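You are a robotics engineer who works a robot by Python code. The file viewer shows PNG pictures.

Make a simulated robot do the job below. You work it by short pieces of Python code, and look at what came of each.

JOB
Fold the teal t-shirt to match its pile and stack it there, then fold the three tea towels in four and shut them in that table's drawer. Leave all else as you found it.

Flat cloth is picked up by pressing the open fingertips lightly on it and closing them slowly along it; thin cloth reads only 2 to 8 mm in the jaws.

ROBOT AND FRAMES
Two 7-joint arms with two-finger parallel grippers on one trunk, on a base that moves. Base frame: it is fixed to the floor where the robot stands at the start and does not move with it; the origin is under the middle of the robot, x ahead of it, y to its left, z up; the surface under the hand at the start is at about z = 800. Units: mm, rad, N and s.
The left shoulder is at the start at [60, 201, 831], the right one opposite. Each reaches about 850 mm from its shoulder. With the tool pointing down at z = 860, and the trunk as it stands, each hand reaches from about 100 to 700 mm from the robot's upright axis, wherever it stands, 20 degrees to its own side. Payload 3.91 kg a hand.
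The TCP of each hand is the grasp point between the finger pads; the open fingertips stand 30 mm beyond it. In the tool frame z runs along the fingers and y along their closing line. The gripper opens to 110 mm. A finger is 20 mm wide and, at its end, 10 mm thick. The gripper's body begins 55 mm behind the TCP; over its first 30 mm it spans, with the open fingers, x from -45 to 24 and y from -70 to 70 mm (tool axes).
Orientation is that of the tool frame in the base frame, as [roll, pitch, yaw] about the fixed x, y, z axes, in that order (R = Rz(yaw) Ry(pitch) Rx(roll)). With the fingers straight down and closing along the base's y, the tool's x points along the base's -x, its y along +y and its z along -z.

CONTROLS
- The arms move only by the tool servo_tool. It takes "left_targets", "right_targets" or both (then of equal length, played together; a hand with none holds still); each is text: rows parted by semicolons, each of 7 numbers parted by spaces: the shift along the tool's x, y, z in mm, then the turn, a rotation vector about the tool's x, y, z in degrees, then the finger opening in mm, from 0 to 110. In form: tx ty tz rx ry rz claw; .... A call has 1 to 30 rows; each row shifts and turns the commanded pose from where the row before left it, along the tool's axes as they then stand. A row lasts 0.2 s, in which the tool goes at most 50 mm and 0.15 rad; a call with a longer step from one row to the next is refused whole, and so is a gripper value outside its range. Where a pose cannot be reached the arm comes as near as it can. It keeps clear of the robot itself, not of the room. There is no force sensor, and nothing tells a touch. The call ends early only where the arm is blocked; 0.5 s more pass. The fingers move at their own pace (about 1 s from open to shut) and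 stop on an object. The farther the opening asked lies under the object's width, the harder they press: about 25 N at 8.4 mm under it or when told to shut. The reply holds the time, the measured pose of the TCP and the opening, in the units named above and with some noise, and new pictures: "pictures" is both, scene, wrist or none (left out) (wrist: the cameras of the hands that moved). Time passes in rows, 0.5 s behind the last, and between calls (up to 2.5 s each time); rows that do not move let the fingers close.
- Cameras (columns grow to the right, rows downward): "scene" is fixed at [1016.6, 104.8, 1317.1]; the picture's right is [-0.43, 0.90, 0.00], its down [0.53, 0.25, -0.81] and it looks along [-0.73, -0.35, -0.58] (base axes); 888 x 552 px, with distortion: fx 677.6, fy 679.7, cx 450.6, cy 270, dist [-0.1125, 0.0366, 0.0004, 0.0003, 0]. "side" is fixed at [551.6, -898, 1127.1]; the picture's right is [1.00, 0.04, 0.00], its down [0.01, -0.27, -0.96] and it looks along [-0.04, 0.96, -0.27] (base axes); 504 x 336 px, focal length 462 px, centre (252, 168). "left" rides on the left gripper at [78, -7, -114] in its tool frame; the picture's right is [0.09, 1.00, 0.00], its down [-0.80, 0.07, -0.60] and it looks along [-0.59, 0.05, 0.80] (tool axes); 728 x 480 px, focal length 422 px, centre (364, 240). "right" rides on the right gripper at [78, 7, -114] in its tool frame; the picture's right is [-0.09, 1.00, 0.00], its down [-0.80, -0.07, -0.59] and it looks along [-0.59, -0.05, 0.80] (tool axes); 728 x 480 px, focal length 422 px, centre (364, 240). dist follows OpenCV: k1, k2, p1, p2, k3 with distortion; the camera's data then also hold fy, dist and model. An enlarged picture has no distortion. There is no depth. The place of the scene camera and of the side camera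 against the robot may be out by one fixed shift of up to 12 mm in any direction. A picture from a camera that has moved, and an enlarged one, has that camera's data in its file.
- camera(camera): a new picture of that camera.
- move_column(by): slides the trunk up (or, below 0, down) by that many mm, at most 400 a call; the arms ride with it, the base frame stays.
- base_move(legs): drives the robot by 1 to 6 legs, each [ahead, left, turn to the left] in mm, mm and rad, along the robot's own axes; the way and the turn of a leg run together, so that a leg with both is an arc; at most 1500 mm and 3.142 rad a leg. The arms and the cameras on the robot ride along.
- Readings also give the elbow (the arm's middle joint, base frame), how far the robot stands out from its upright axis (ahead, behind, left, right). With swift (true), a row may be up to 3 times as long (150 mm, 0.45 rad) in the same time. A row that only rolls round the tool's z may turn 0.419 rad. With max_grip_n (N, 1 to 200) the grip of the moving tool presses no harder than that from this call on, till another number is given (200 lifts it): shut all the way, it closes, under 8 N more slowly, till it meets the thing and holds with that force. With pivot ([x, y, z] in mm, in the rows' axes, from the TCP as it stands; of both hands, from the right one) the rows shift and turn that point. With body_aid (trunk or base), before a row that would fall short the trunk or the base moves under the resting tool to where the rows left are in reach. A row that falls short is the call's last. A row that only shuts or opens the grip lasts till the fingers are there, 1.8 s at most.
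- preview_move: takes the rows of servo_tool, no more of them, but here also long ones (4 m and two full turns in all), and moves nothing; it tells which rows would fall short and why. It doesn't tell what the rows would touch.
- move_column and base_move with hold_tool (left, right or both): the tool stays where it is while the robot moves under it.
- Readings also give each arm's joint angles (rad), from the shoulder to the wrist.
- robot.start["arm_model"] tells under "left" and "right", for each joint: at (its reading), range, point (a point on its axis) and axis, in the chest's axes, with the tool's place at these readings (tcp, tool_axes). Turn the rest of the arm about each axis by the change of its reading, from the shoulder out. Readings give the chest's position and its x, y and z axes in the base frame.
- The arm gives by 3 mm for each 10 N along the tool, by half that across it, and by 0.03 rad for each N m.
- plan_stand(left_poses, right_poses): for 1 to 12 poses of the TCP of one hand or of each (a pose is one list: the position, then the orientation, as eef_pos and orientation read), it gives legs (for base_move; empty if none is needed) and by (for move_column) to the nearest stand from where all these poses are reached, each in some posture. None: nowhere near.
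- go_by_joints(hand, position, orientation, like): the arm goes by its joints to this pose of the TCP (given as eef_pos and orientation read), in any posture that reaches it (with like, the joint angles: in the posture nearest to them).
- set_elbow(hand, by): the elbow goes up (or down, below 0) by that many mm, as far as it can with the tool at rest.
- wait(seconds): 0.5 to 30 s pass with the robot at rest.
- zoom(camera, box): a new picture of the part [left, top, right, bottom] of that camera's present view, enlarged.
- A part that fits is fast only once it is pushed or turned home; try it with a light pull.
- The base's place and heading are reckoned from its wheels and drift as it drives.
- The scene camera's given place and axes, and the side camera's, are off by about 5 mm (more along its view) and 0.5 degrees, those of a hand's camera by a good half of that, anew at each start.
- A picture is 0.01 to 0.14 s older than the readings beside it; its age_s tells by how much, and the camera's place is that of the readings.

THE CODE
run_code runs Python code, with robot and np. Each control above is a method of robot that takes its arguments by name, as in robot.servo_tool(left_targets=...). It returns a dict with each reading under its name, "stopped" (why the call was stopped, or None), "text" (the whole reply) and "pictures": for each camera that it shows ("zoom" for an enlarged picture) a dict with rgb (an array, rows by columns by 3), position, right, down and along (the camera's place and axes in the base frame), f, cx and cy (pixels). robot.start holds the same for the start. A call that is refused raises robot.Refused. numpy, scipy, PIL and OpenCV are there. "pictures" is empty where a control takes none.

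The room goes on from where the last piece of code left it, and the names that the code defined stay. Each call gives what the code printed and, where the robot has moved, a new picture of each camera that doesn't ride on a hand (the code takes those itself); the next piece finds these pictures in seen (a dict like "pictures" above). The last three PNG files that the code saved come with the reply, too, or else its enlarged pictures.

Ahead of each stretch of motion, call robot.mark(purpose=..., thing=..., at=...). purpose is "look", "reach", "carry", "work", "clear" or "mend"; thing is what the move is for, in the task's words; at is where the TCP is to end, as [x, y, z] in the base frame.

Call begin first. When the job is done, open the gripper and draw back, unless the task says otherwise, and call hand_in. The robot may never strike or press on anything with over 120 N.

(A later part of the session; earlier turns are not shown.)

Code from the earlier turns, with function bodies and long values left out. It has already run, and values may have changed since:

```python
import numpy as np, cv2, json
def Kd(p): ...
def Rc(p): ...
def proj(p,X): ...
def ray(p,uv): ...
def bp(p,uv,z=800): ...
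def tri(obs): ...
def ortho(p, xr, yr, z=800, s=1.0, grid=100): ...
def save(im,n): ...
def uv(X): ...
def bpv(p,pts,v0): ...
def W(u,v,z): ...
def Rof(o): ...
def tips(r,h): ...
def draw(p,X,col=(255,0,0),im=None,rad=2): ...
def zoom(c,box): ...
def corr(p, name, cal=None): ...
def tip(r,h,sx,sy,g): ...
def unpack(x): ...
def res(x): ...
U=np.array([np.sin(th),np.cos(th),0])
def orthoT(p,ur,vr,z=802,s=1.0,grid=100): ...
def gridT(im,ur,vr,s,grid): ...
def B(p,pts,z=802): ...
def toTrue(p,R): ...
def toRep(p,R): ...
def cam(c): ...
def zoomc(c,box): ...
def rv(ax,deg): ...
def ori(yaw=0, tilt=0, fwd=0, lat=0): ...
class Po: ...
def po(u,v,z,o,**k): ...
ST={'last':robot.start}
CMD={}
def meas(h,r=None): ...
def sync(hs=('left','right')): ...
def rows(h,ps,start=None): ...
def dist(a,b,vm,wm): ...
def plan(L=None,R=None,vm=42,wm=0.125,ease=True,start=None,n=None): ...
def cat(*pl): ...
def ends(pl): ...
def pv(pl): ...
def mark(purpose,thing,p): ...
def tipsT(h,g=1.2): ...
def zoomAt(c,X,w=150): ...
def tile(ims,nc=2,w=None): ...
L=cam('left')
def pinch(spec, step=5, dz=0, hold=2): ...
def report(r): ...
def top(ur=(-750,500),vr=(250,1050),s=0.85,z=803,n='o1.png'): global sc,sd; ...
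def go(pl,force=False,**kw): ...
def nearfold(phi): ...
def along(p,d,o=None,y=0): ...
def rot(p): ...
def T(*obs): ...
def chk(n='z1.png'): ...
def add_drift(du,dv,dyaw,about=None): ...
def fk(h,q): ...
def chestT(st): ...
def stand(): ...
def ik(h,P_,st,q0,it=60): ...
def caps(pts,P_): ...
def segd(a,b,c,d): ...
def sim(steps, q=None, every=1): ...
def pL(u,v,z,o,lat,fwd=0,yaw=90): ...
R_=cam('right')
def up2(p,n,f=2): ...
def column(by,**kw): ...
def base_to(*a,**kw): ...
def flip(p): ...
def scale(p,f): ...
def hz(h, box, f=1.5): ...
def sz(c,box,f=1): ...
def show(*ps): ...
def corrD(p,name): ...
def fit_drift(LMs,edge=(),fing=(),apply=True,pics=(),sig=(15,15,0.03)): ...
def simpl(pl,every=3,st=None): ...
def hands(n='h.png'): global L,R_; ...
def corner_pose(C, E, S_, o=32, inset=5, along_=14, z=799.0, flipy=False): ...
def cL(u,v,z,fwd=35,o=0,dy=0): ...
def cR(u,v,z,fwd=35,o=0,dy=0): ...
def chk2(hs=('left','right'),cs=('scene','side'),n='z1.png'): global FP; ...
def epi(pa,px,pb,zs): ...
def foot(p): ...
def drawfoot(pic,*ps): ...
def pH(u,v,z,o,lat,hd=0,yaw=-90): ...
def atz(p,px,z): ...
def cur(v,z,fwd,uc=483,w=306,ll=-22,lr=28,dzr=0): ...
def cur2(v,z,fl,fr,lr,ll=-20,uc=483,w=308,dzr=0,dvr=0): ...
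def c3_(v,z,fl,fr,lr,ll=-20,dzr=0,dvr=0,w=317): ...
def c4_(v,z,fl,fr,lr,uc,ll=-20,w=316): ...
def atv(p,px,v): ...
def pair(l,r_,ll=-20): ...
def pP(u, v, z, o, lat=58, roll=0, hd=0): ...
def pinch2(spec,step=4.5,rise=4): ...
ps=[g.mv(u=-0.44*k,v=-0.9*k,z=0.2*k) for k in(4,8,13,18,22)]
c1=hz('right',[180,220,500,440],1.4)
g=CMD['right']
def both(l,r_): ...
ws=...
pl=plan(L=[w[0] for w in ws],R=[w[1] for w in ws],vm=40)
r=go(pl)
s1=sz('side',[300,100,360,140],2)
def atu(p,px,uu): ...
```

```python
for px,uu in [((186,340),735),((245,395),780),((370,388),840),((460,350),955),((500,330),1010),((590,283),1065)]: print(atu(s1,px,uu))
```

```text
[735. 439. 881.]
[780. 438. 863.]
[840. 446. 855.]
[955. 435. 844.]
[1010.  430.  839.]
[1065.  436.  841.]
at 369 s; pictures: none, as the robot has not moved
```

```python
ws=[both((1057,432,1298,50,-12),(742,432,1278,50,14)),both((1057,462,1258,46,-12),(742,462,1238,46,14)),both((1057,545,1178,40,-12),(742,545,1160,40,14)),both((1057,640,1090,34,-12),(742,640,1073,34,14)),both((1057,745,1002,30,-12),(742,742,987,30,14))]
pl=plan(L=[w[0] for w in ws],R=[w[1] for w in ws],vm=32);simpl(pl,8)
mark('work','orange tea towel',ws[-1][0])
go(pl)
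hands();s1=sz('side',[300,70,440,165],2);show(s1)
```

```text
0  l e0 q[-1.  -0.3 -0.1  1.1 -0.7  1.7 -1.3] elb[1184  110 1197] | r e0 q[-0.8  0.   0.4  1.2 -0.8  1.6  2.4] elb[ 470  165 1246] | gap 220
8  l e0 q[-1.  -0.2 -0.8  1.4 -0.3  1.2 -1.5] elb[1146  143 1226] | r e0 q[-0.6  0.1  0.2  1.5 -0.5  1.1  2.2] elb[ 490  199 1251] | gap 220
16  l e0 q[-0.5  0.6 -0.9  1.1  0.5  1.1 -2.1] elb[1009  334 1222] | r e0 q[-0.3  0.6  0.1  1.2 -0.4  0.9  2. ] elb[ 547  349 1210] | gap 220
t 373.6 stopped None | chest [786.8 110.2 928. ] hd -2.6
  left tip(u,v,z)=[1058.1  743.6 1002.5] dir=[-0.21   0.494 -0.844] y=[-0.002  0.863  0.505] o=1.9 err [ 1.1 -1.4  0.5] elb [1008.9  370.5 1225.8] q [-0.45  0.54 -0.85  1.16  0.47  1.08 -2.05]
  right tip(u,v,z)=[744.  743.6 984.7] dir=[ 0.242  0.488 -0.838] y=[-0.     0.864  0.503] o=2.4 err [ 2.   1.6 -2.3] elb [ 543.7  376.6 1208.3] q [-0.33  0.6   0.1   1.21 -0.39  0.91  1.98]
at 374 s; pictures: scene, side, h.png, z1.png
```

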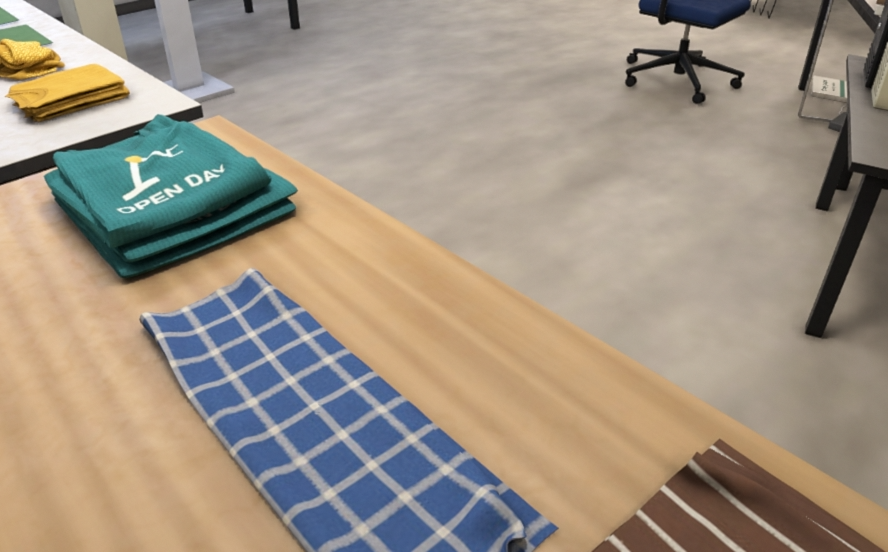

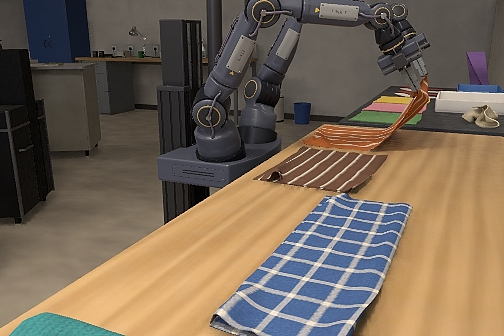

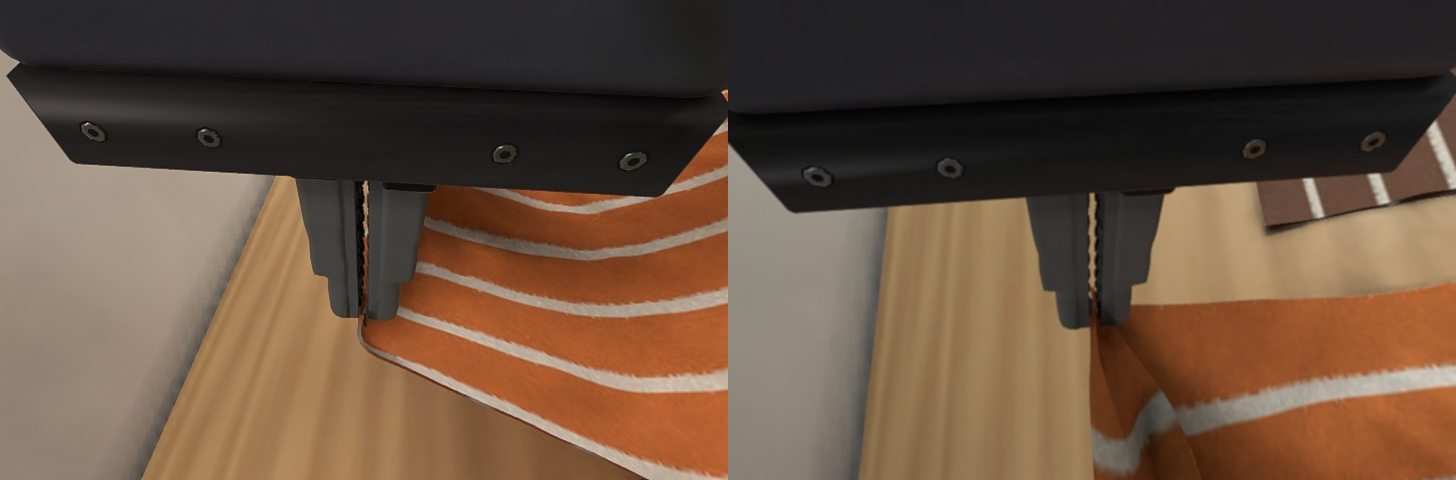

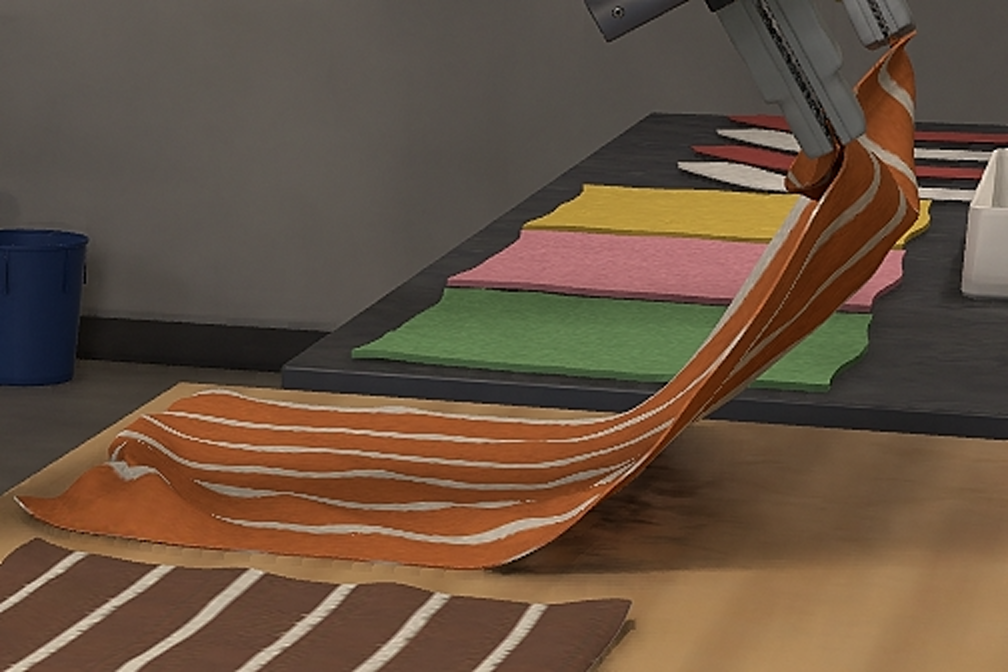

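```python
print(B(s1,[(60,528),(250,552),(490,568),(200,393),(560,415)],801),atu(s1,(15,497),730))
ws=[both((1057,695,1005,25,-12),(742,693,990,25,14)),both((1057,620,995,18,-10),(742,620,980,18,12)),both((1057,550,957,10,-8),(742,550,945,10,10)),both((1057,500,897,4,-6),(742,500,888,4,8))]
pl=plan(L=[w[0] for w in ws],R=[w[1] for w in ws],vm=30)
go(pl)
hands();s1=sz('side',[290,90,410,170],2);show(s1)
```

```text
[[ 742.1  426.5  801. ]
 [ 728.2  516.6  801. ]
 [ 737.7  618.   801. ]
 [1091.3  399.9  801. ]
 [1100.1  591.2  801. ]] [730. 409. 816.]
t 376.6 stopped None | chest [787.7 111.2 928.4] hd -2.6
  left tip(u,v,z)=[1054.9  499.3  899.1] dir=[-0.104  0.074 -0.992] y=[-0.003  0.997  0.075] o=1.8 err [-2.1 -0.7  2.1] elb [1071.6  241.8 1255. ] q [-0.98  0.12 -1.12  1.88 -0.14  1.1  -1.66]
  right tip(u,v,z)=[742.1 499.1 887.6] dir=[ 0.143  0.069 -0.987] y=[0.    0.998 0.07 ] o=2.4 err [ 0.1 -0.9 -0.4] elb [ 518.9  293.9 1244. ] q [-0.45  0.33  0.1   1.86 -0.29  1.01  2.25]
at 377 s; pictures: scene, side, h.png, z1.png
```

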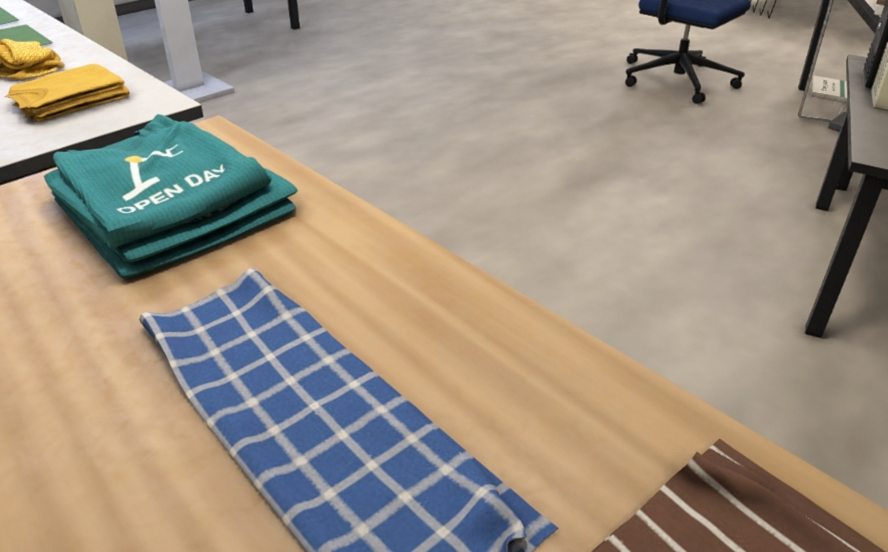

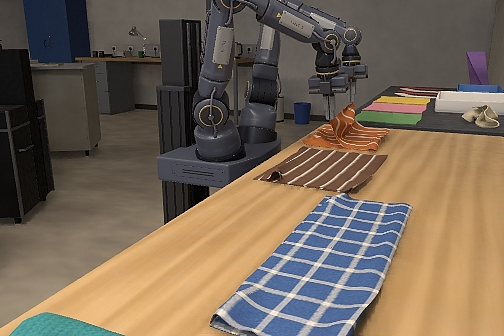

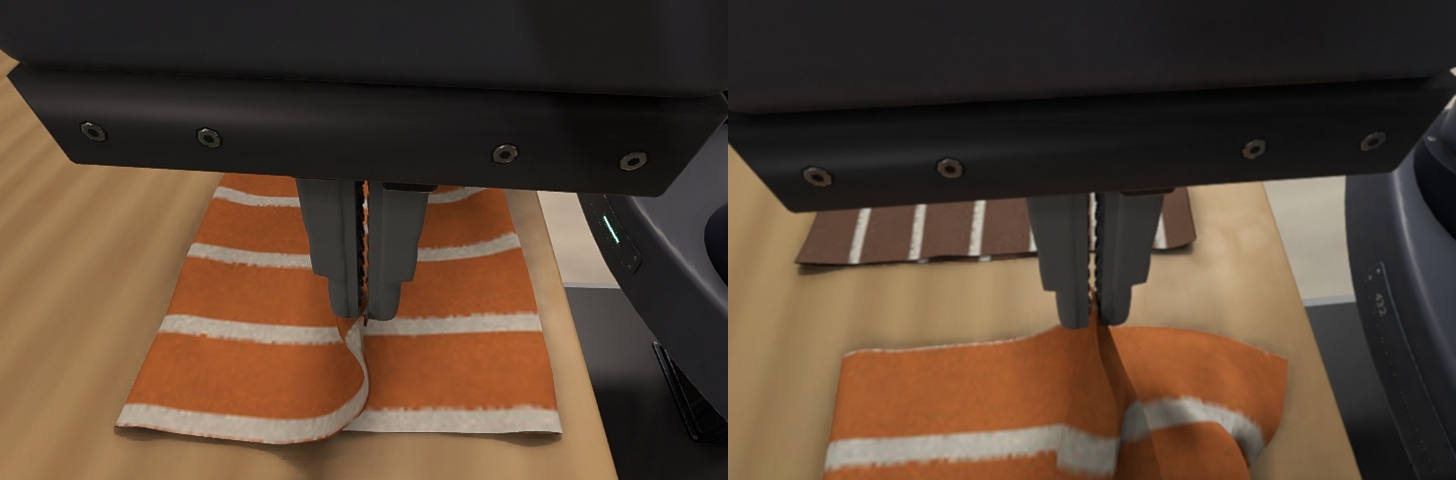

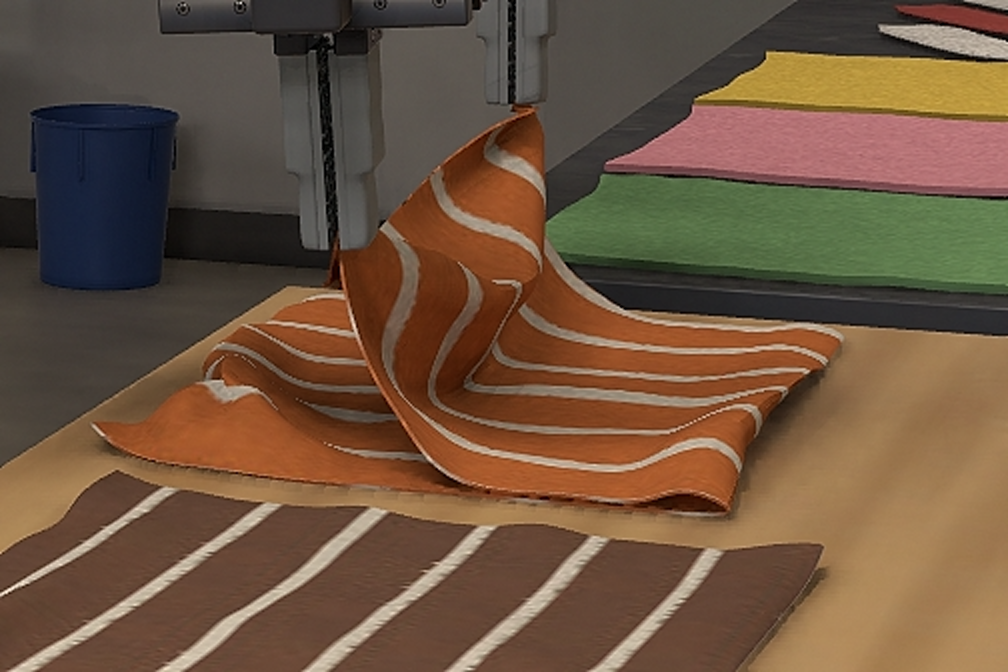

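```python
print('L',B(L,[(562,433),(115,428),(350,432),(535,290),(510,200)],803))
print('R',T((R_,(559,360)),(s1,(92,424))),B(R_,[(115,355),(440,326),(515,480)],803))
```

```text
L [[1069.5  403.2  803. ]
 [1081.1  639.7  803. ]
 [1075.5  510.8  803. ]
 [ 980.8  400.   803. ]
 [ 894.4  402.8  803. ]]
R (array([752.3, 402.8, 810.2]), np.float64(1.4)) [[725.  649.5 803. ]
 [726.3 461.2 803. ]
 [805.  438.1 803. ]]
at 377 s; pictures: none, as the robot has not moved
```

```python
ws=[both((1057,455,855,2,-5),(740,452,850,2,6)),both((1056,424,822,0,-3),(738,420,822,0,4)),both((1056,419,806,0,-2),(737,415,808,0,3))]
pl=plan(L=[w[0] for w in ws],R=[w[1] for w in ws],vm=22)
mark('work','orange tea towel',ws[-1][0])
go(pl)
hands();s1=sz('side',[290,100,410,180],2);show(s1)
```

```text
t 379.1 stopped None | chest [787.8 110.8 928.4] hd -2.6
  left tip(u,v,z)=[1055.1  419.8  806.9] dir=[-0.038  0.001 -0.999] y=[-0.002  1.     0.002] o=1.8 err [-0.9  0.8  0.9] elb [1080.1  235.1 1252.4] q [-0.95  0.09 -1.13  2.25 -0.31  0.82 -1.53]
  right tip(u,v,z)=[737.9 415.8 811.8] dir=[ 0.058  0.006 -0.998] y=[0.002 1.    0.007] o=2.4 err [0.9 0.8 3.8] elb [ 531.4  295.8 1246.5] q [-0.55  0.36  0.08  2.17 -0.37  0.82  2.46]
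at 379 s; pictures: scene, side, h.png, z1.png
```

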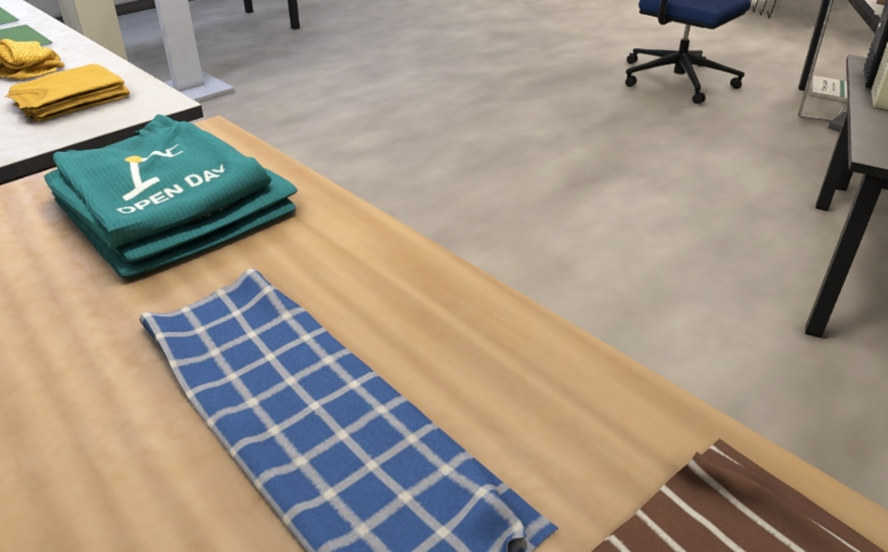

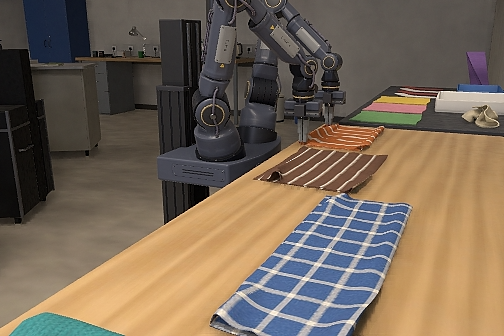

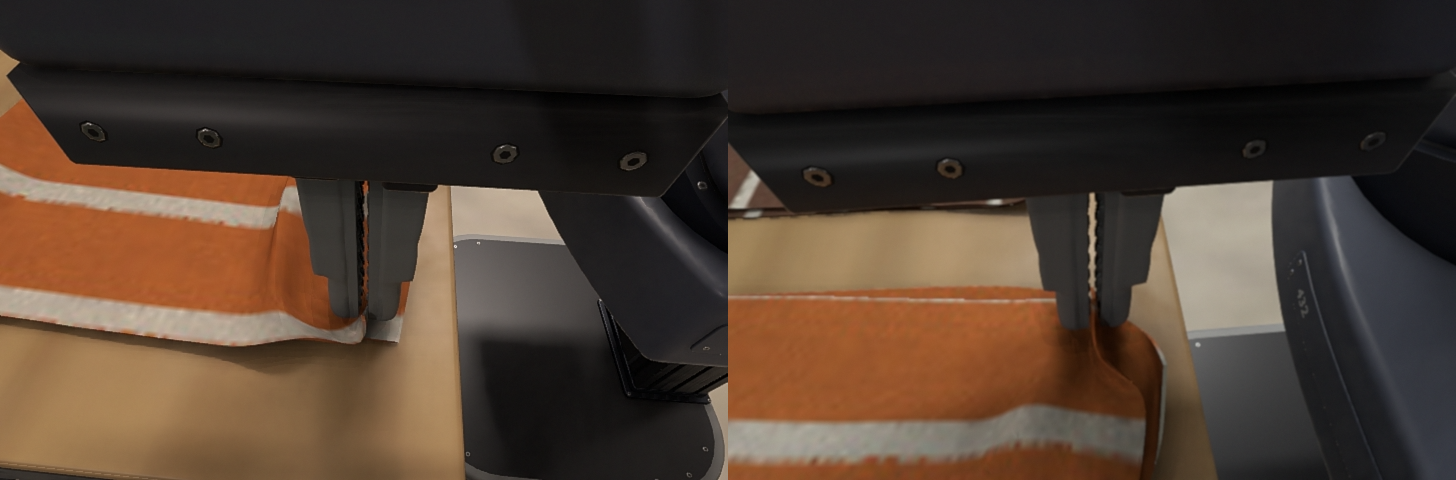

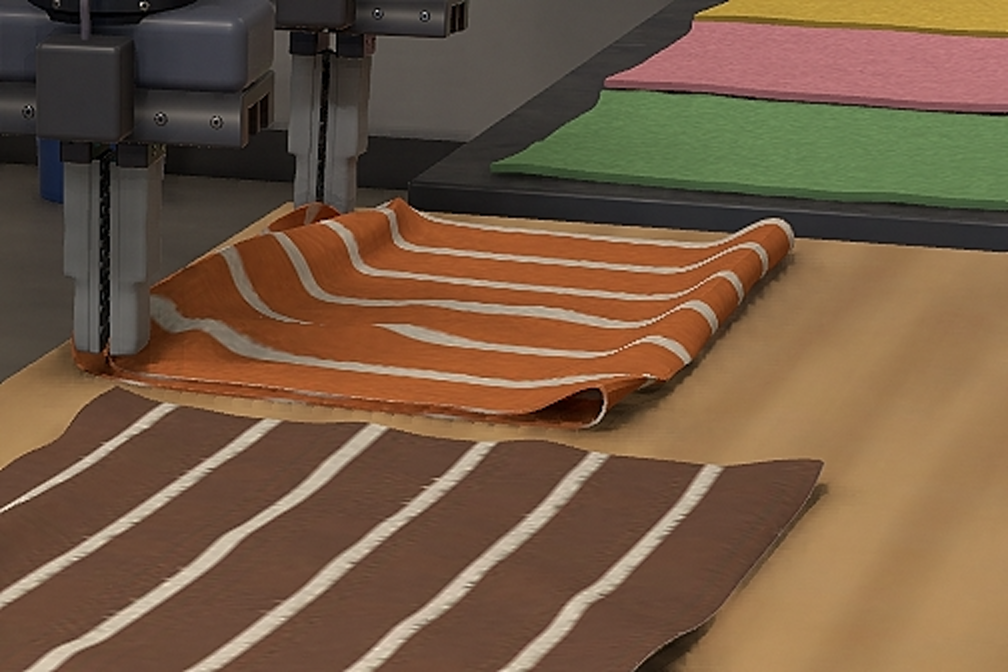

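```python
a,b=CMD['left'],CMD['right']
pa={'left':[along(a,0,12,-4),along(a,-3,24,-9)],'right':[along(b,0,12,-3),along(b,-3,22,-7)]}
st={h:pa[h][-1] for h in pa}
Lw=[pL(1056,412,850,26,-2,yaw=-90),pL(1030,450,915,26,0,fwd=12,yaw=-80),pL(985,490,945,26,0,fwd=22,yaw=-70)]
Rw=[pL(735,410,852,26,3,yaw=-88),pL(680,445,935,30,3,fwd=8,yaw=-45),pL(600,490,990,34,0,fwd=15,yaw=0)]
pl=cat(pa,plan(L=Lw,R=Rw,start=st,wm=0.14));print(len(pl['left']));q=simpl(pl,20)
for st_ in [(830,-320,0,928),(800,-330,0,928)]:
    sim([(st_,pL(684,345-d,716,24,0,fwd=38,yaw=-90),po(st_[0]-330,st_[1]+420,1000,34,fwd=10)) for d in(0,100,200,300)],q=q)
```

```text
16
0  l e0 q[-1.   0.1 -1.1  2.3 -0.3  0.8 -1.5] elb[1084  186 1252] | r e0 q[-0.5  0.4  0.1  2.2 -0.4  0.8  2.5] elb[ 536  270 1247] | gap 171
15  l e0 q[-1.1 -0.2 -0.7  2.1 -0.7  1.1 -0.6] elb[1152  145 1223] | r e0 q[-0.4 -0.1  0.1  1.9 -0.4  1.3  0.5] elb[ 464  149 1243] | gap 262
0  l e0 q[-0.8  1.4 -0.5  0.9 -0.4  0.5 -0.6] elb[ 819  -32 1058] | r e0 q[-0.1  0.  -0.2  1.6 -0.3  1.3 -0. ] elb[ 514 -252 1246] | gap 150
1  l e0 q[-1.1  1.3 -0.6  1.4 -0.4  0.4 -0.4] elb[ 787 -110 1106] | r e0 q[-0.1  0.  -0.2  1.6 -0.3  1.3 -0. ] elb[ 514 -252 1246] | gap 132
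2  l e0 q[-1.4  1.3 -0.7  1.7 -0.4  0.3 -0.2] elb[ 766 -197 1127] | r e0 q[-0.1  0.  -0.2  1.6 -0.3  1.3 -0. ] elb[ 514 -252 1246] | gap 88
3  l e0 q[-1.7  1.3 -0.7  1.9 -0.3  0.3 -0.1] elb[ 766 -288 1135] | r e0 q[-0.1  0.  -0.2  1.6 -0.3  1.3 -0. ] elb[ 514 -252 1246] | gap 30
0  l e0 q[-0.8  1.4 -0.5  1.  -0.4  0.5 -0.6] elb[ 802  -35 1067] | r e0 q[-0.1  0.  -0.2  1.6 -0.3  1.3 -0. ] elb[ 484 -262 1246] | gap 178
1  l e0 q[-1.1  1.3 -0.6  1.4 -0.4  0.3 -0.4] elb[ 767 -112 1113] | r e0 q[-0.1  0.  -0.2  1.6 -0.3  1.3 -0. ] elb[ 484 -262 1246] | gap 159
2  l e0 q[-1.3  1.3 -0.7  1.7 -0.3  0.2 -0.3] elb[ 742 -200 1133] | r e0 q[-0.1  0.  -0.2  1.6 -0.3  1.3 -0. ] elb[ 484 -262 1246] | gap 103
3  l e0 q[-1.6  1.2 -0.7  2.  -0.3  0.2 -0.1] elb[ 738 -294 1139] | r e0 q[-0.1  0.  -0.2  1.6 -0.3  1.3 -0. ] elb[ 484 -262 1246] | gap 50
at 379 s; pictures: none, as the robot has not moved
```

```python
Lw=[pL(1056,412,850,26,-2,yaw=-90),pL(1040,450,925,30,0,fwd=6,yaw=-55),pL(1000,520,1000,34,0,fwd=10,yaw=-20)]
Rw=[pL(735,410,852,26,3,yaw=-88),pL(700,460,900,26,2,fwd=14,yaw=-90),pL(655,540,915,26,0,fwd=28,yaw=-90)]
pl=cat(pa,plan(L=Lw,R=Rw,start=st,wm=0.14));print(len(pl['left']));q=simpl(pl,20)
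st_=(830,-350,0,928)
sim([(st_,Lw[-1].mv(u=42,v=-461),pL(684,345-d,716,24,0,fwd=34,yaw=-90)) for d in(0,100,200,300)],q=q)
mark('clear','orange tea towel',Lw[-1])
go(pl)
hands();show(sz('side',[290,100,410,180],2))
```

```text
13
0  l e0 q[-1.   0.1 -1.1  2.3 -0.3  0.8 -1.5] elb[1084  186 1252] | r e0 q[-0.5  0.4  0.1  2.2 -0.4  0.8  2.5] elb[ 536  270 1247] | gap 171
12  l e0 q[-1.   0.1 -0.8  1.7 -0.4  1.3 -0. ] elb[1090  181 1250] | r e0 q[-0.5  0.1 -0.   2.1 -0.7  0.8  2.4] elb[ 487  199 1250] | gap 167
0  l e0 q[-1.   0.1 -0.8  1.7 -0.3  1.3 -0.1] elb[1131 -280 1251] | r e0 q[-0.1  1.  -0.1  1.4 -0.9  0.3  2.4] elb[ 606   -9 1114] | gap 290
1  l e0 q[-1.   0.1 -0.8  1.7 -0.3  1.3 -0.1] elb[1131 -280 1251] | r e0 q[-0.5  0.9 -0.6  1.8 -1.1 -0.   2.8] elb[ 684  -60 1169] | gap 237
2  l e0 q[-1.   0.1 -0.8  1.7 -0.3  1.3 -0.1] elb[1131 -280 1251] | r e0 q[-0.9  1.  -1.   2.2 -0.8 -0.4  2.8] elb[ 788 -120 1172] | gap 184
3  l e0 q[-1.   0.1 -0.8  1.7 -0.3  1.3 -0.1] elb[1131 -280 1251] | r e0 q[-1.2  1.1 -1.1  2.5 -0.6 -0.6  2.7] elb[ 838 -174 1167] | gap 156
t 382.8 stopped None | chest [787.5 110.9 928.1] hd -2.6
  left tip(u,v,z)=[1000.   518.  1000.1] dir=[-0.003  0.171 -0.985] y=[0.938 0.342 0.056] o=33.8 err [ 0.  -2.   0.1] elb [1093.7  225.1 1247.3] q [-0.96  0.04 -0.69  1.69 -0.36  1.35 -0.04]
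  right tip(u,v,z)=[654.  539.7 915.5] dir=[ 0.001  0.469 -0.883] y=[0.004 0.883 0.469] o=26.6 err [-1.  -0.3  0.5] elb [ 486.3  224.9 1251.1] q [-0.49  0.11 -0.02  2.07 -0.74  0.79  2.43]
at 383 s; pictures: scene, side, h.png, z1.png
```

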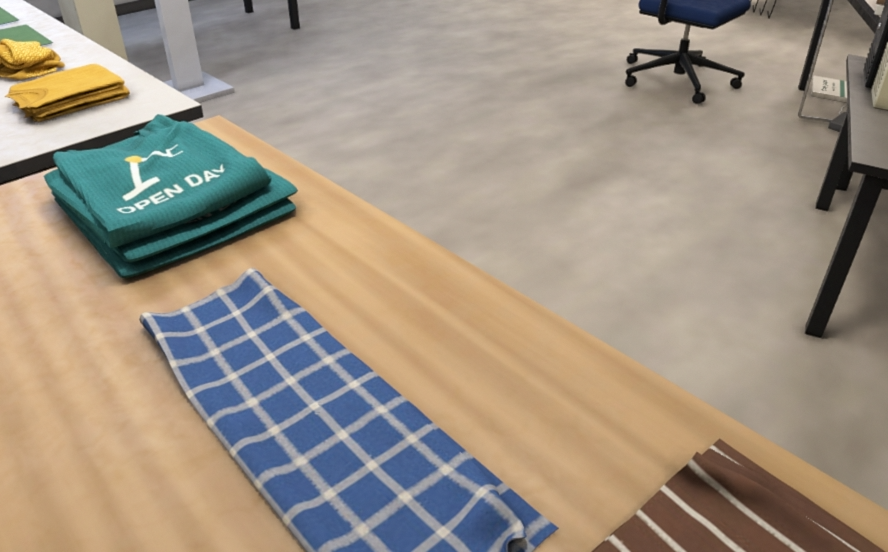

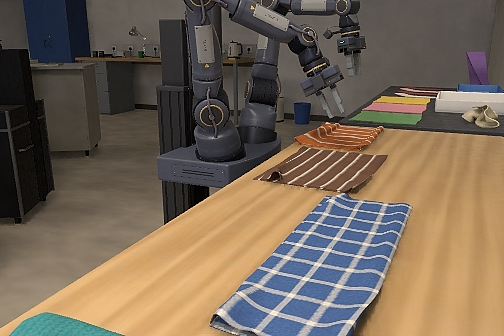

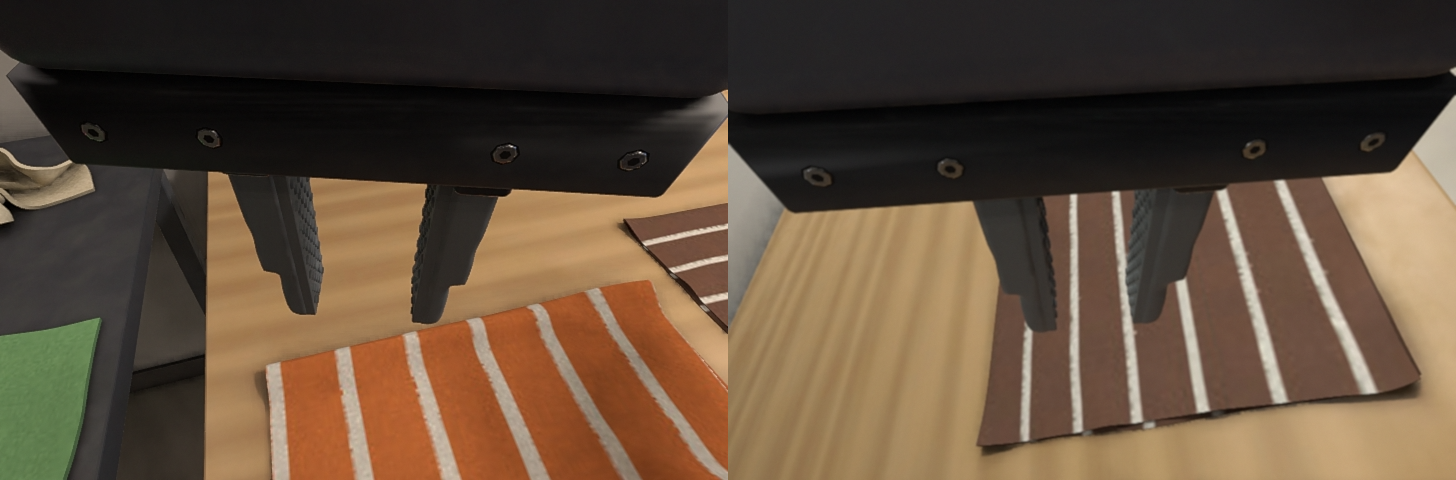

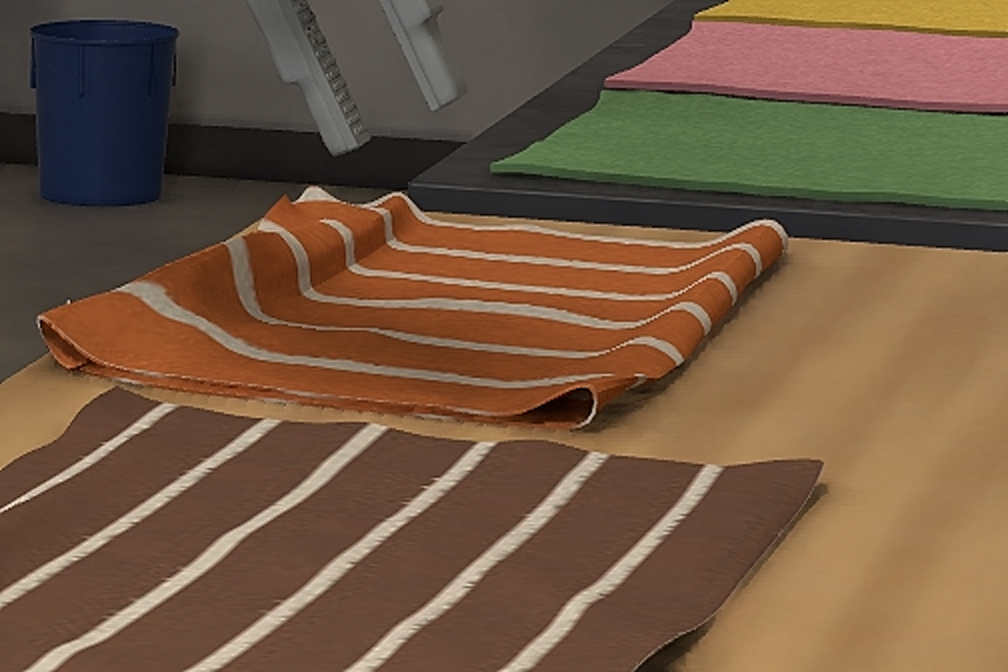

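```python
print('orange fold',B(L,[(266,366),(650,281)],812),'brown far-left',B(L,[(624,220)],804),B(R_,[(250,446),(692,380)],804))
sc=cam('scene');sd=cam('side')
print('scene floor',B(sc,[(815,335),(823,209),(698,102),(860,320)],0))
print('side floor',B(sd,[(20,222),(48,203),(88,157),(0,225),(120,122)],0))
print([l for l in ST['last']['text'].split('\n') if 'stands' in l or 'out' in l])
show(sz('side',[0,60,240,260],2))
```

```text
orange fold [[1064.6  616.2  812. ]
 [ 703.5  601.1  812. ]] brown far-left [[658.9 687.5 804. ]] [[662.5 690.1 804. ]
 [675.8 434.2 804. ]]
scene floor [[  135.3  -934.5     0. ]
 [ -154.6 -1729.3     0. ]
 [-1078.5 -2365.9     0. ]
 [  210.5 -1114.4     0. ]]
side floor [[ 1290.5 -1629.1     0. ]
 [ 1626.9 -1743.7     0. ]
 [ 2780.4 -2429.6     0. ]
 [ 1205.2 -1704.2     0. ]
 [ 4518.5 -3437.4     0. ]]
["left joints allow a turn about the tool's z of: [2.967, -2.967]", "right joints allow a turn about the tool's z of: [0.524, -5.411]", 'stands out: [453.0, 287.0, 376.0, 373.0]']
at 383 s; pictures: z1.png
```

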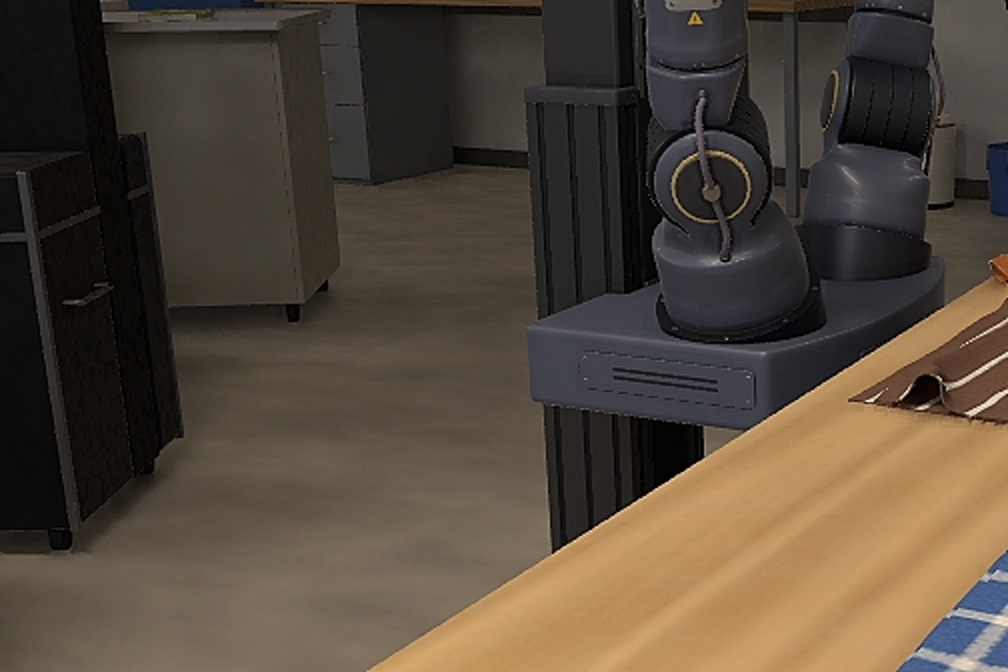

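```python
for st_ in [(700,-330,0,928)]:
    sim([(st_,CMD['left'].mv(u=st_[0]-788,v=st_[1]-111),pL(684,345-d,716,24,0,fwd=30,yaw=-90)) for d in(0,100,200,300)])
robot.mark(purpose='reach',thing='drawer',at=[float(x) for x in pL(684,345,716,24,0,fwd=30,yaw=-90).tcp])
base_to(700,-330,0)
hands()
```

```text
0  l e0 q[-1.   0.1 -0.7  1.7 -0.4  1.3 -0. ] elb[1002 -259 1250] | r e0 q[-0.4  1.1 -0.   1.2 -0.9  0.6  2.5] elb[ 547   14 1102] | gap 195
1  l e0 q[-1.   0.1 -0.7  1.7 -0.4  1.3 -0. ] elb[1002 -259 1250] | r e0 q[-0.6  1.  -0.3  1.7 -1.   0.3  2.9] elb[ 580  -39 1161] | gap 162
2  l e0 q[-1.   0.1 -0.7  1.7 -0.4  1.3 -0. ] elb[1002 -259 1250] | r e0 q[-1.   1.  -0.7  2.  -0.8  0.1  3. ] elb[ 664 -130 1187] | gap 146
3  l e0 q[-1.   0.1 -0.7  1.7 -0.4  1.3 -0. ] elb[1002 -259 1250] | r e0 q[-1.4  1.  -0.8  2.3 -0.6 -0.1  3. ] elb[ 707 -225 1190] | gap 157
leg [-440.639  -89.031    0.007]
t 385.6 stopped None | chest [ 699.8 -334.2  928.4] hd -2.7
  left tip(u,v,z)=[ 911.9   74.1 1000.4] dir=[-0.003  0.171 -0.985] y=[0.938 0.342 0.056] o=33.8 err [0. 0. 0.] elb [1019.5 -217.8 1249. ] q [-0.96  0.04 -0.69  1.69 -0.36  1.35 -0.05]
  right tip(u,v,z)=[566.7  96.6 915.7] dir=[ 0.001  0.469 -0.883] y=[0.004 0.883 0.469] o=26.6 err [0. 0. 0.] elb [ 415.8 -223.4 1251.3] q [-0.49  0.11 -0.02  2.07 -0.74  0.79  2.43]
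at 386 s; pictures: scene, side, h.png
```

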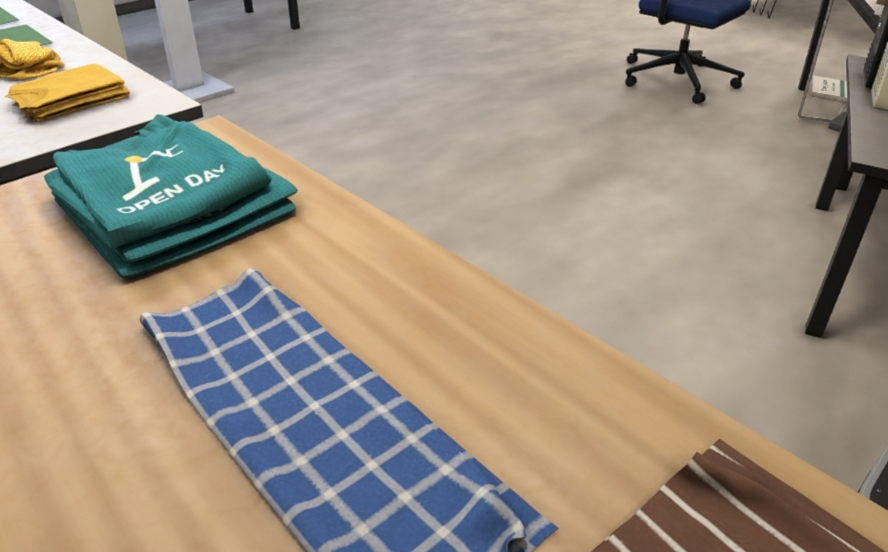

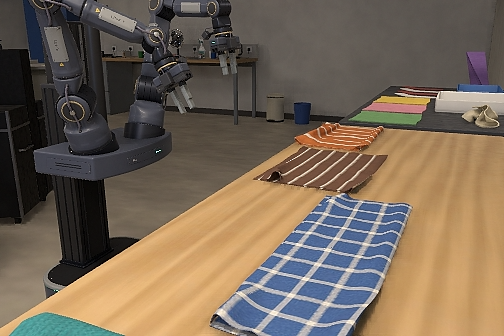

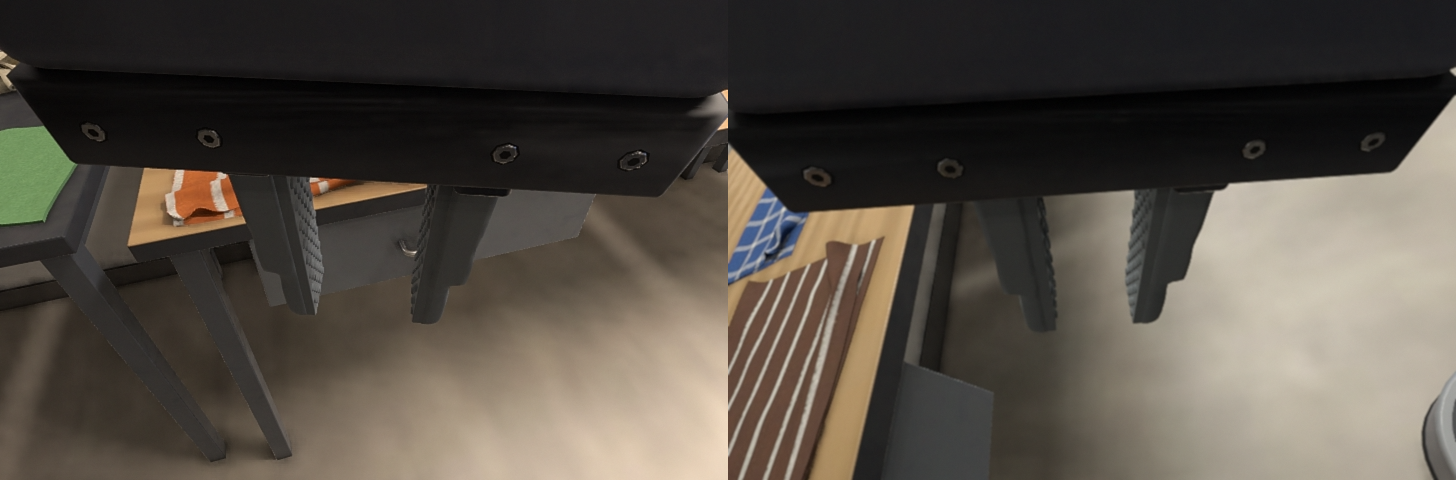

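```python
d1=hz('left',[110,160,440,330],1.6);d2=hz('left',[440,170,640,300],1.2);d3=hz('right',[60,220,360,480],1.2);show(d1,d2,d3)
print('edge',B(L,[(128,248),(225,227),(420,188)],799.5),B(R_,[(186,215),(126,478)],799.5))
print('brown corner',B(R_,[(157,238)],801))
```

```text
edge [[1116.3  374.9  799.5]
 [1007.9  376.9  799.5]
 [ 763.9  375.2  799.5]] [[308.9 368.3 799.5]
 [576.1 371.8 799.5]]
brown corner [[326.1 408.4 801. ]]
at 386 s; pictures: z1.png, z2.png, z3.png
```

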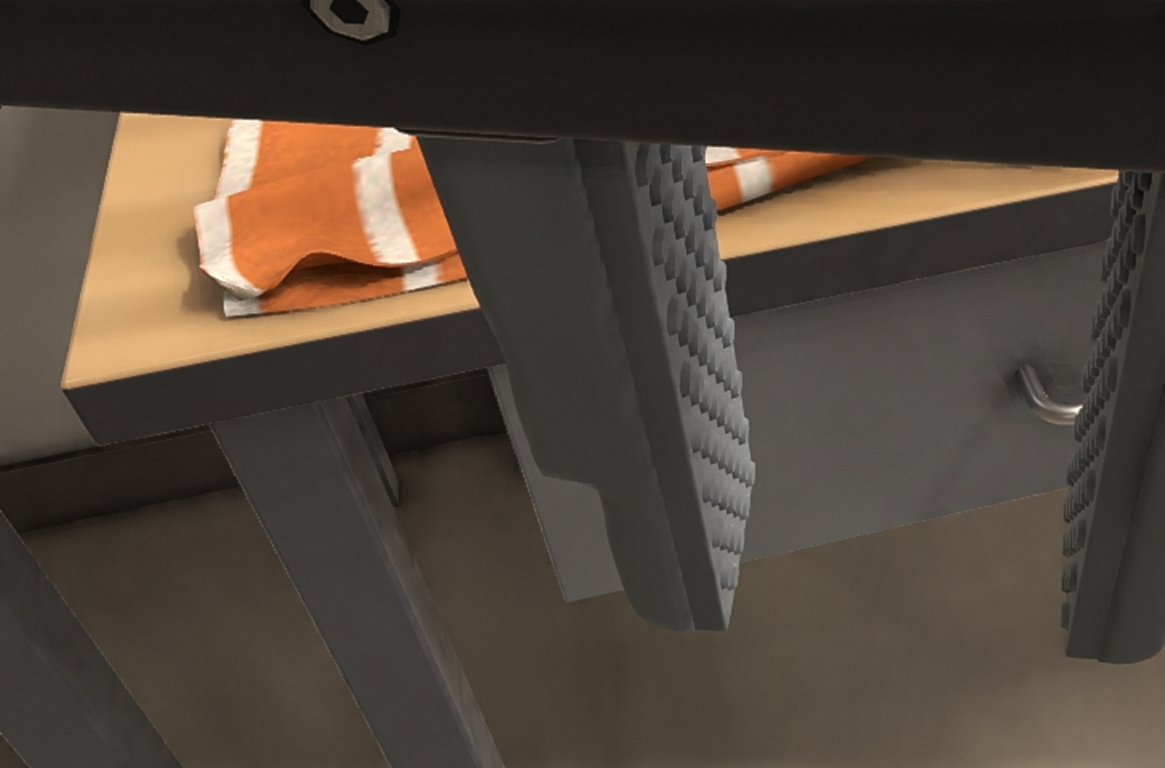

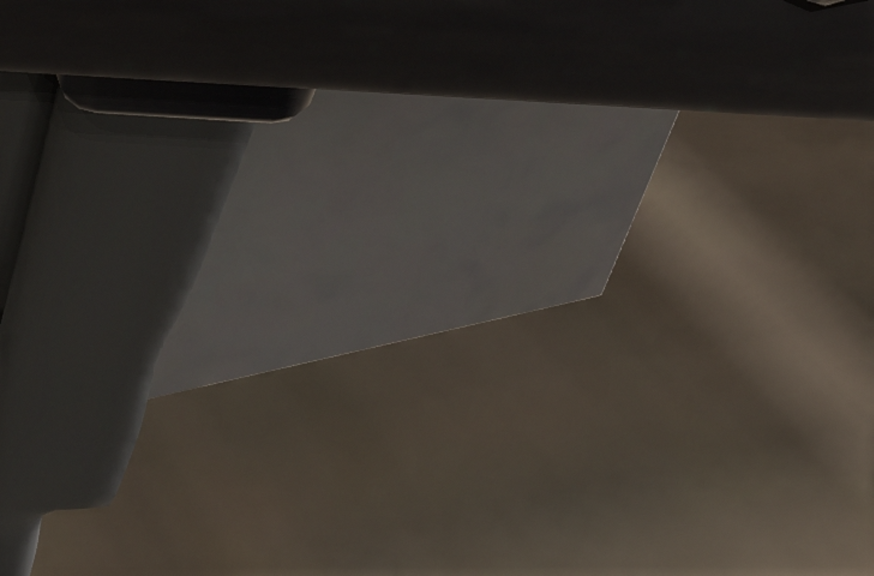

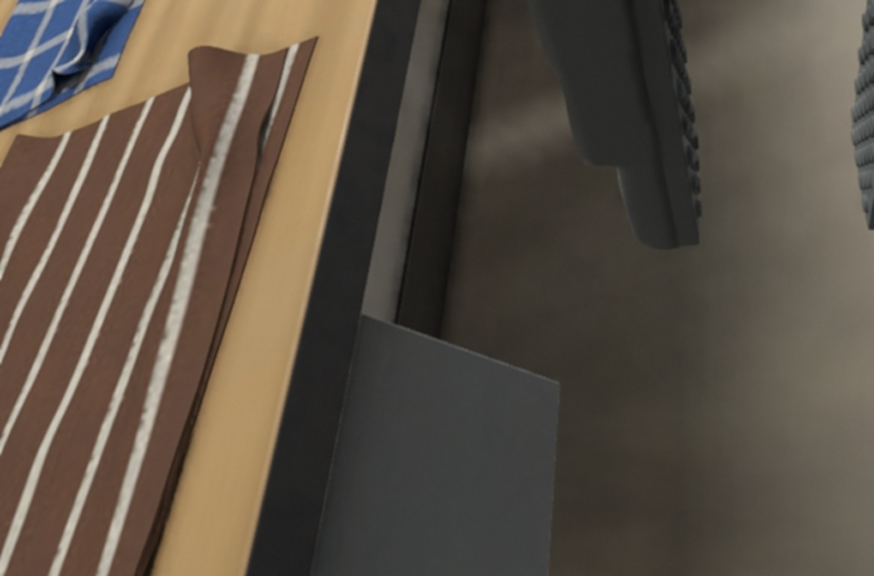

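```python
sc=cam('scene')
fit_drift([dict(n='brown',o=[(d3,(318,37)),(sc,(722,439))],z=801),dict(n='blue',o=[(d3,(113,78)),(sc,(557,528))],z=801),dict(n='drawerBR',o=[(d2,(602,294)),(d3,(559,383))])],edge=[(d1,(63,387)),(d1,(470,308)),(d1,(1110,183)),(d3,(375,10)),(d3,(248,570))],pics=[L,R_]);sync();print(stand())
BR=T((d2,(602,294)),(d3,(559,383)));print(BR);vf=BR[0][1]
print('under edge',atv(d1,(97,443),378),atv(d3,(362,315),378))
print('front',atv(d1,(567,602),vf),atv(d1,(497,368),vf),atv(d3,(362,315),vf),'handle foot',atv(d1,(1025,370),vf))
for v in (340,350,360): print(atv(d1,(1072,413),v))
```

```text
drift [0.9 2.8] 0.5 deg; cam rot [-0.07  0.03  0.06  0.08  0.01 -0.06] rms 0.26
  brown [332.3 413.9 801.6]
  blue [280.4 610.6 801.2]
  drawerBR [473.9 391.1 620. ]
(np.float64(700.7), np.float64(-331.4), np.float64(0.06134139165667077), np.float64(928.4))
(array([473.8, 391.1, 619.9]), np.float64(0.2))
under edge [1125.  378.  774.] [481. 378. 772.]
front [995. 391. 620.] [994. 391. 759.] [475. 391. 761.] handle foot [792. 391. 700.]
[790. 340. 725.]
[786. 350. 714.]
[782. 360. 702.]
at 386 s; pictures: none, as the robot has not moved
```

```python
def hd_(d,yaw,fw=50,o=26,u=734):
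    p=pL(u,362-d,700,o,0,fwd=fw,yaw=yaw);return along(p,10)
st_=stand()
Lp=CMD['left'];Rp_=CMD['right']
print('left');sim([(st_,hd_(d,-90),Rp_.mv(u=-170,z=60)) for d in(60,0,100,200,300)])
print('right -90');sim([(st_,Lp.mv(u=60),hd_(d,-90)) for d in(60,0,100,200,300)])
print('right +90');sim([(st_,Lp.mv(u=60),p) for p in [pL(620,170,860,26,0,fwd=35,yaw=-30),pL(680,240,800,26,0,fwd=42,yaw=30)]+[hd_(d,90) for d in(60,0,100,200,300)]])
```

```text
left
0  l e0 q[-1.   1.5 -1.   1.6 -0.5 -0.3 -0.1] elb[ 643  -90 1046] | r e0 q[-0.3 -0.1 -0.3  1.9 -0.4  0.9  1.7] elb[ 373 -315 1239] | gap 124
1  l e0 q[-0.8  1.5 -0.9  1.4 -0.7 -0.2 -0.1] elb[ 686  -42 1048] | r e0 q[-0.3 -0.1 -0.3  1.9 -0.4  0.9  1.7] elb[ 373 -315 1239] | gap 138
2  l e0 q[-1.1  1.5 -1.1  1.8 -0.5 -0.4 -0.1] elb[ 620 -124 1041] | r e0 q[-0.3 -0.1 -0.3  1.9 -0.4  0.9  1.7] elb[ 373 -315 1239] | gap 108
3  l e0 q[-1.4  1.6 -1.1  2.1 -0.3 -0.5 -0.1] elb[ 587 -211 1032] | r e0 q[-0.3 -0.1 -0.3  1.9 -0.4  0.9  1.7] elb[ 373 -315 1239] | gap 28
4  l e0 q[-1.7  1.6 -0.9  2.4 -0.1 -0.5 -0. ] elb[ 581 -314 1025] | r e0 q[-0.3 -0.1 -0.3  1.9 -0.4  0.9  1.7] elb[ 373 -315 1239] | gap 7
right -90
0  l e0 q[-0.9 -0.  -0.8  1.7 -0.4  1.4 -0.2] elb[1019 -273 1245] | r e0 q[-1.1  1.5 -1.   1.5 -0.5 -0.1  3. ] elb[ 768 -104 1047] | gap 128
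1  l e0 q[-0.9 -0.  -0.8  1.7 -0.4  1.4 -0.2] elb[1019 -273 1245] | r e0 q[-0.9  1.5 -0.8  1.3 -0.6  0.   2.9] elb[ 727  -50 1044] | gap 152
2  l e0 q[-0.9 -0.  -0.8  1.7 -0.4  1.4 -0.2] elb[1019 -273 1245] | r e0 q[-1.2  1.5 -1.   1.7 -0.4 -0.2  3. ] elb[ 787 -141 1047] | gap 89
3  l e0 q[-0.9 -0.  -0.8  1.7 -0.4  1.4 -0.2] elb[1019 -273 1245] | r e0 q[-1.5  1.6 -1.   2.  -0.2 -0.3  3. ] elb[ 814 -233 1046] | gap 20
4  l e0 q[-0.9 -0.  -0.8  1.7 -0.4  1.4 -0.2] elb[1019 -273 1245] | r e0 q[-1.8  1.6 -0.9  2.2 -0.  -0.2  3. ] elb[ 810 -335 1047] | gap 24
right +90
0  l e0 q[-0.9 -0.  -0.8  1.7 -0.4  1.4 -0.2] elb[1019 -273 1245] | r e0 q[-0.5  0.4 -0.   2.  -1.2  0.6  1.8] elb[ 452 -149 1240] | gap 237
1  l e0 q[-0.9 -0.  -0.8  1.7 -0.4  1.4 -0.2] elb[1019 -273 1245] | r e0 q[-0.5  0.8 -0.   1.8 -1.6  0.5  1.3] elb[ 523  -68 1197] | gap 205
2  l e0 q[-0.9 -0.  -0.8  1.7 -0.4  1.4 -0.2] elb[1019 -273 1245] | r e0 q[-0.6  1.2 -0.2  1.5 -2.   0.5  0.8] elb[ 622   -8 1101] | gap 205
3  l e0 q[-0.9 -0.  -0.8  1.7 -0.4  1.4 -0.2] elb[1019 -273 1245] | r e0 q[-0.5  1.3 -0.3  1.3 -1.8  0.4  0.5] elb[ 627    5 1073] | gap 211
4  l e0 q[-0.9 -0.  -0.8  1.7 -0.4  1.4 -0.2] elb[1019 -273 1245] | r e0 q[-0.7  1.2 -0.2  1.7 -2.1  0.6  0.9] elb[ 634  -25 1117] | gap 197
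5  l e0 q[-0.9 -0.  -0.8  1.7 -0.4  1.4 -0.2] elb[1019 -273 1245] | r e0 q[-0.8  1.1 -0.1  2.  -2.2  0.8  1.2] elb[ 644  -52 1140] | gap 199
6  l e0 q[-0.9 -0.  -0.8  1.7 -0.4  1.4 -0.2] elb[1019 -273 1245] | r e0 q[-0.9  1.1 -0.   2.2 -2.1  1.   1.3] elb[ 672  -83 1149] | gap 141
at 386 s; pictures: none, as the robot has not moved
```

```python
hg=hd_(0,90)
pl=plan(R=[pL(620,170,860,26,0,fwd=35,yaw=-30),pL(680,245,800,26,0,fwd=42,yaw=30),along(hg,-52)],wm=0.143);print(len(pl['right']))
mark('reach','drawer',hg)
go(pl)
hands();c1=hz('right',[200,220,560,460],1.4);save(drawfoot(c1,hg),'z1.png')
```

```text
24
t 390.9 stopped None | chest [ 701.2 -331.   928.1] hd -2.7
  left tip(u,v,z)=[917.4  74.9 999.5] dir=[-0.003  0.17  -0.985] y=[0.941 0.333 0.055] o=33.8 err [ 1.  -0.1 -0.9] elb [1027.2 -220.5 1248.5] q [-0.96  0.04 -0.69  1.69 -0.36  1.35 -0.04]
  right tip(u,v,z)=[732.6 329.4 726.6] dir=[-0.001  0.769 -0.64 ] y=[-0.002 -0.64  -0.769] o=26.6 err [-1.4 -0.4 -0.4] elb [ 614.9   10.1 1115.8] q [-0.58  1.15 -0.19  1.47 -1.89  0.49  0.58]
at 391 s; pictures: scene, side, h.png, z1.png
```

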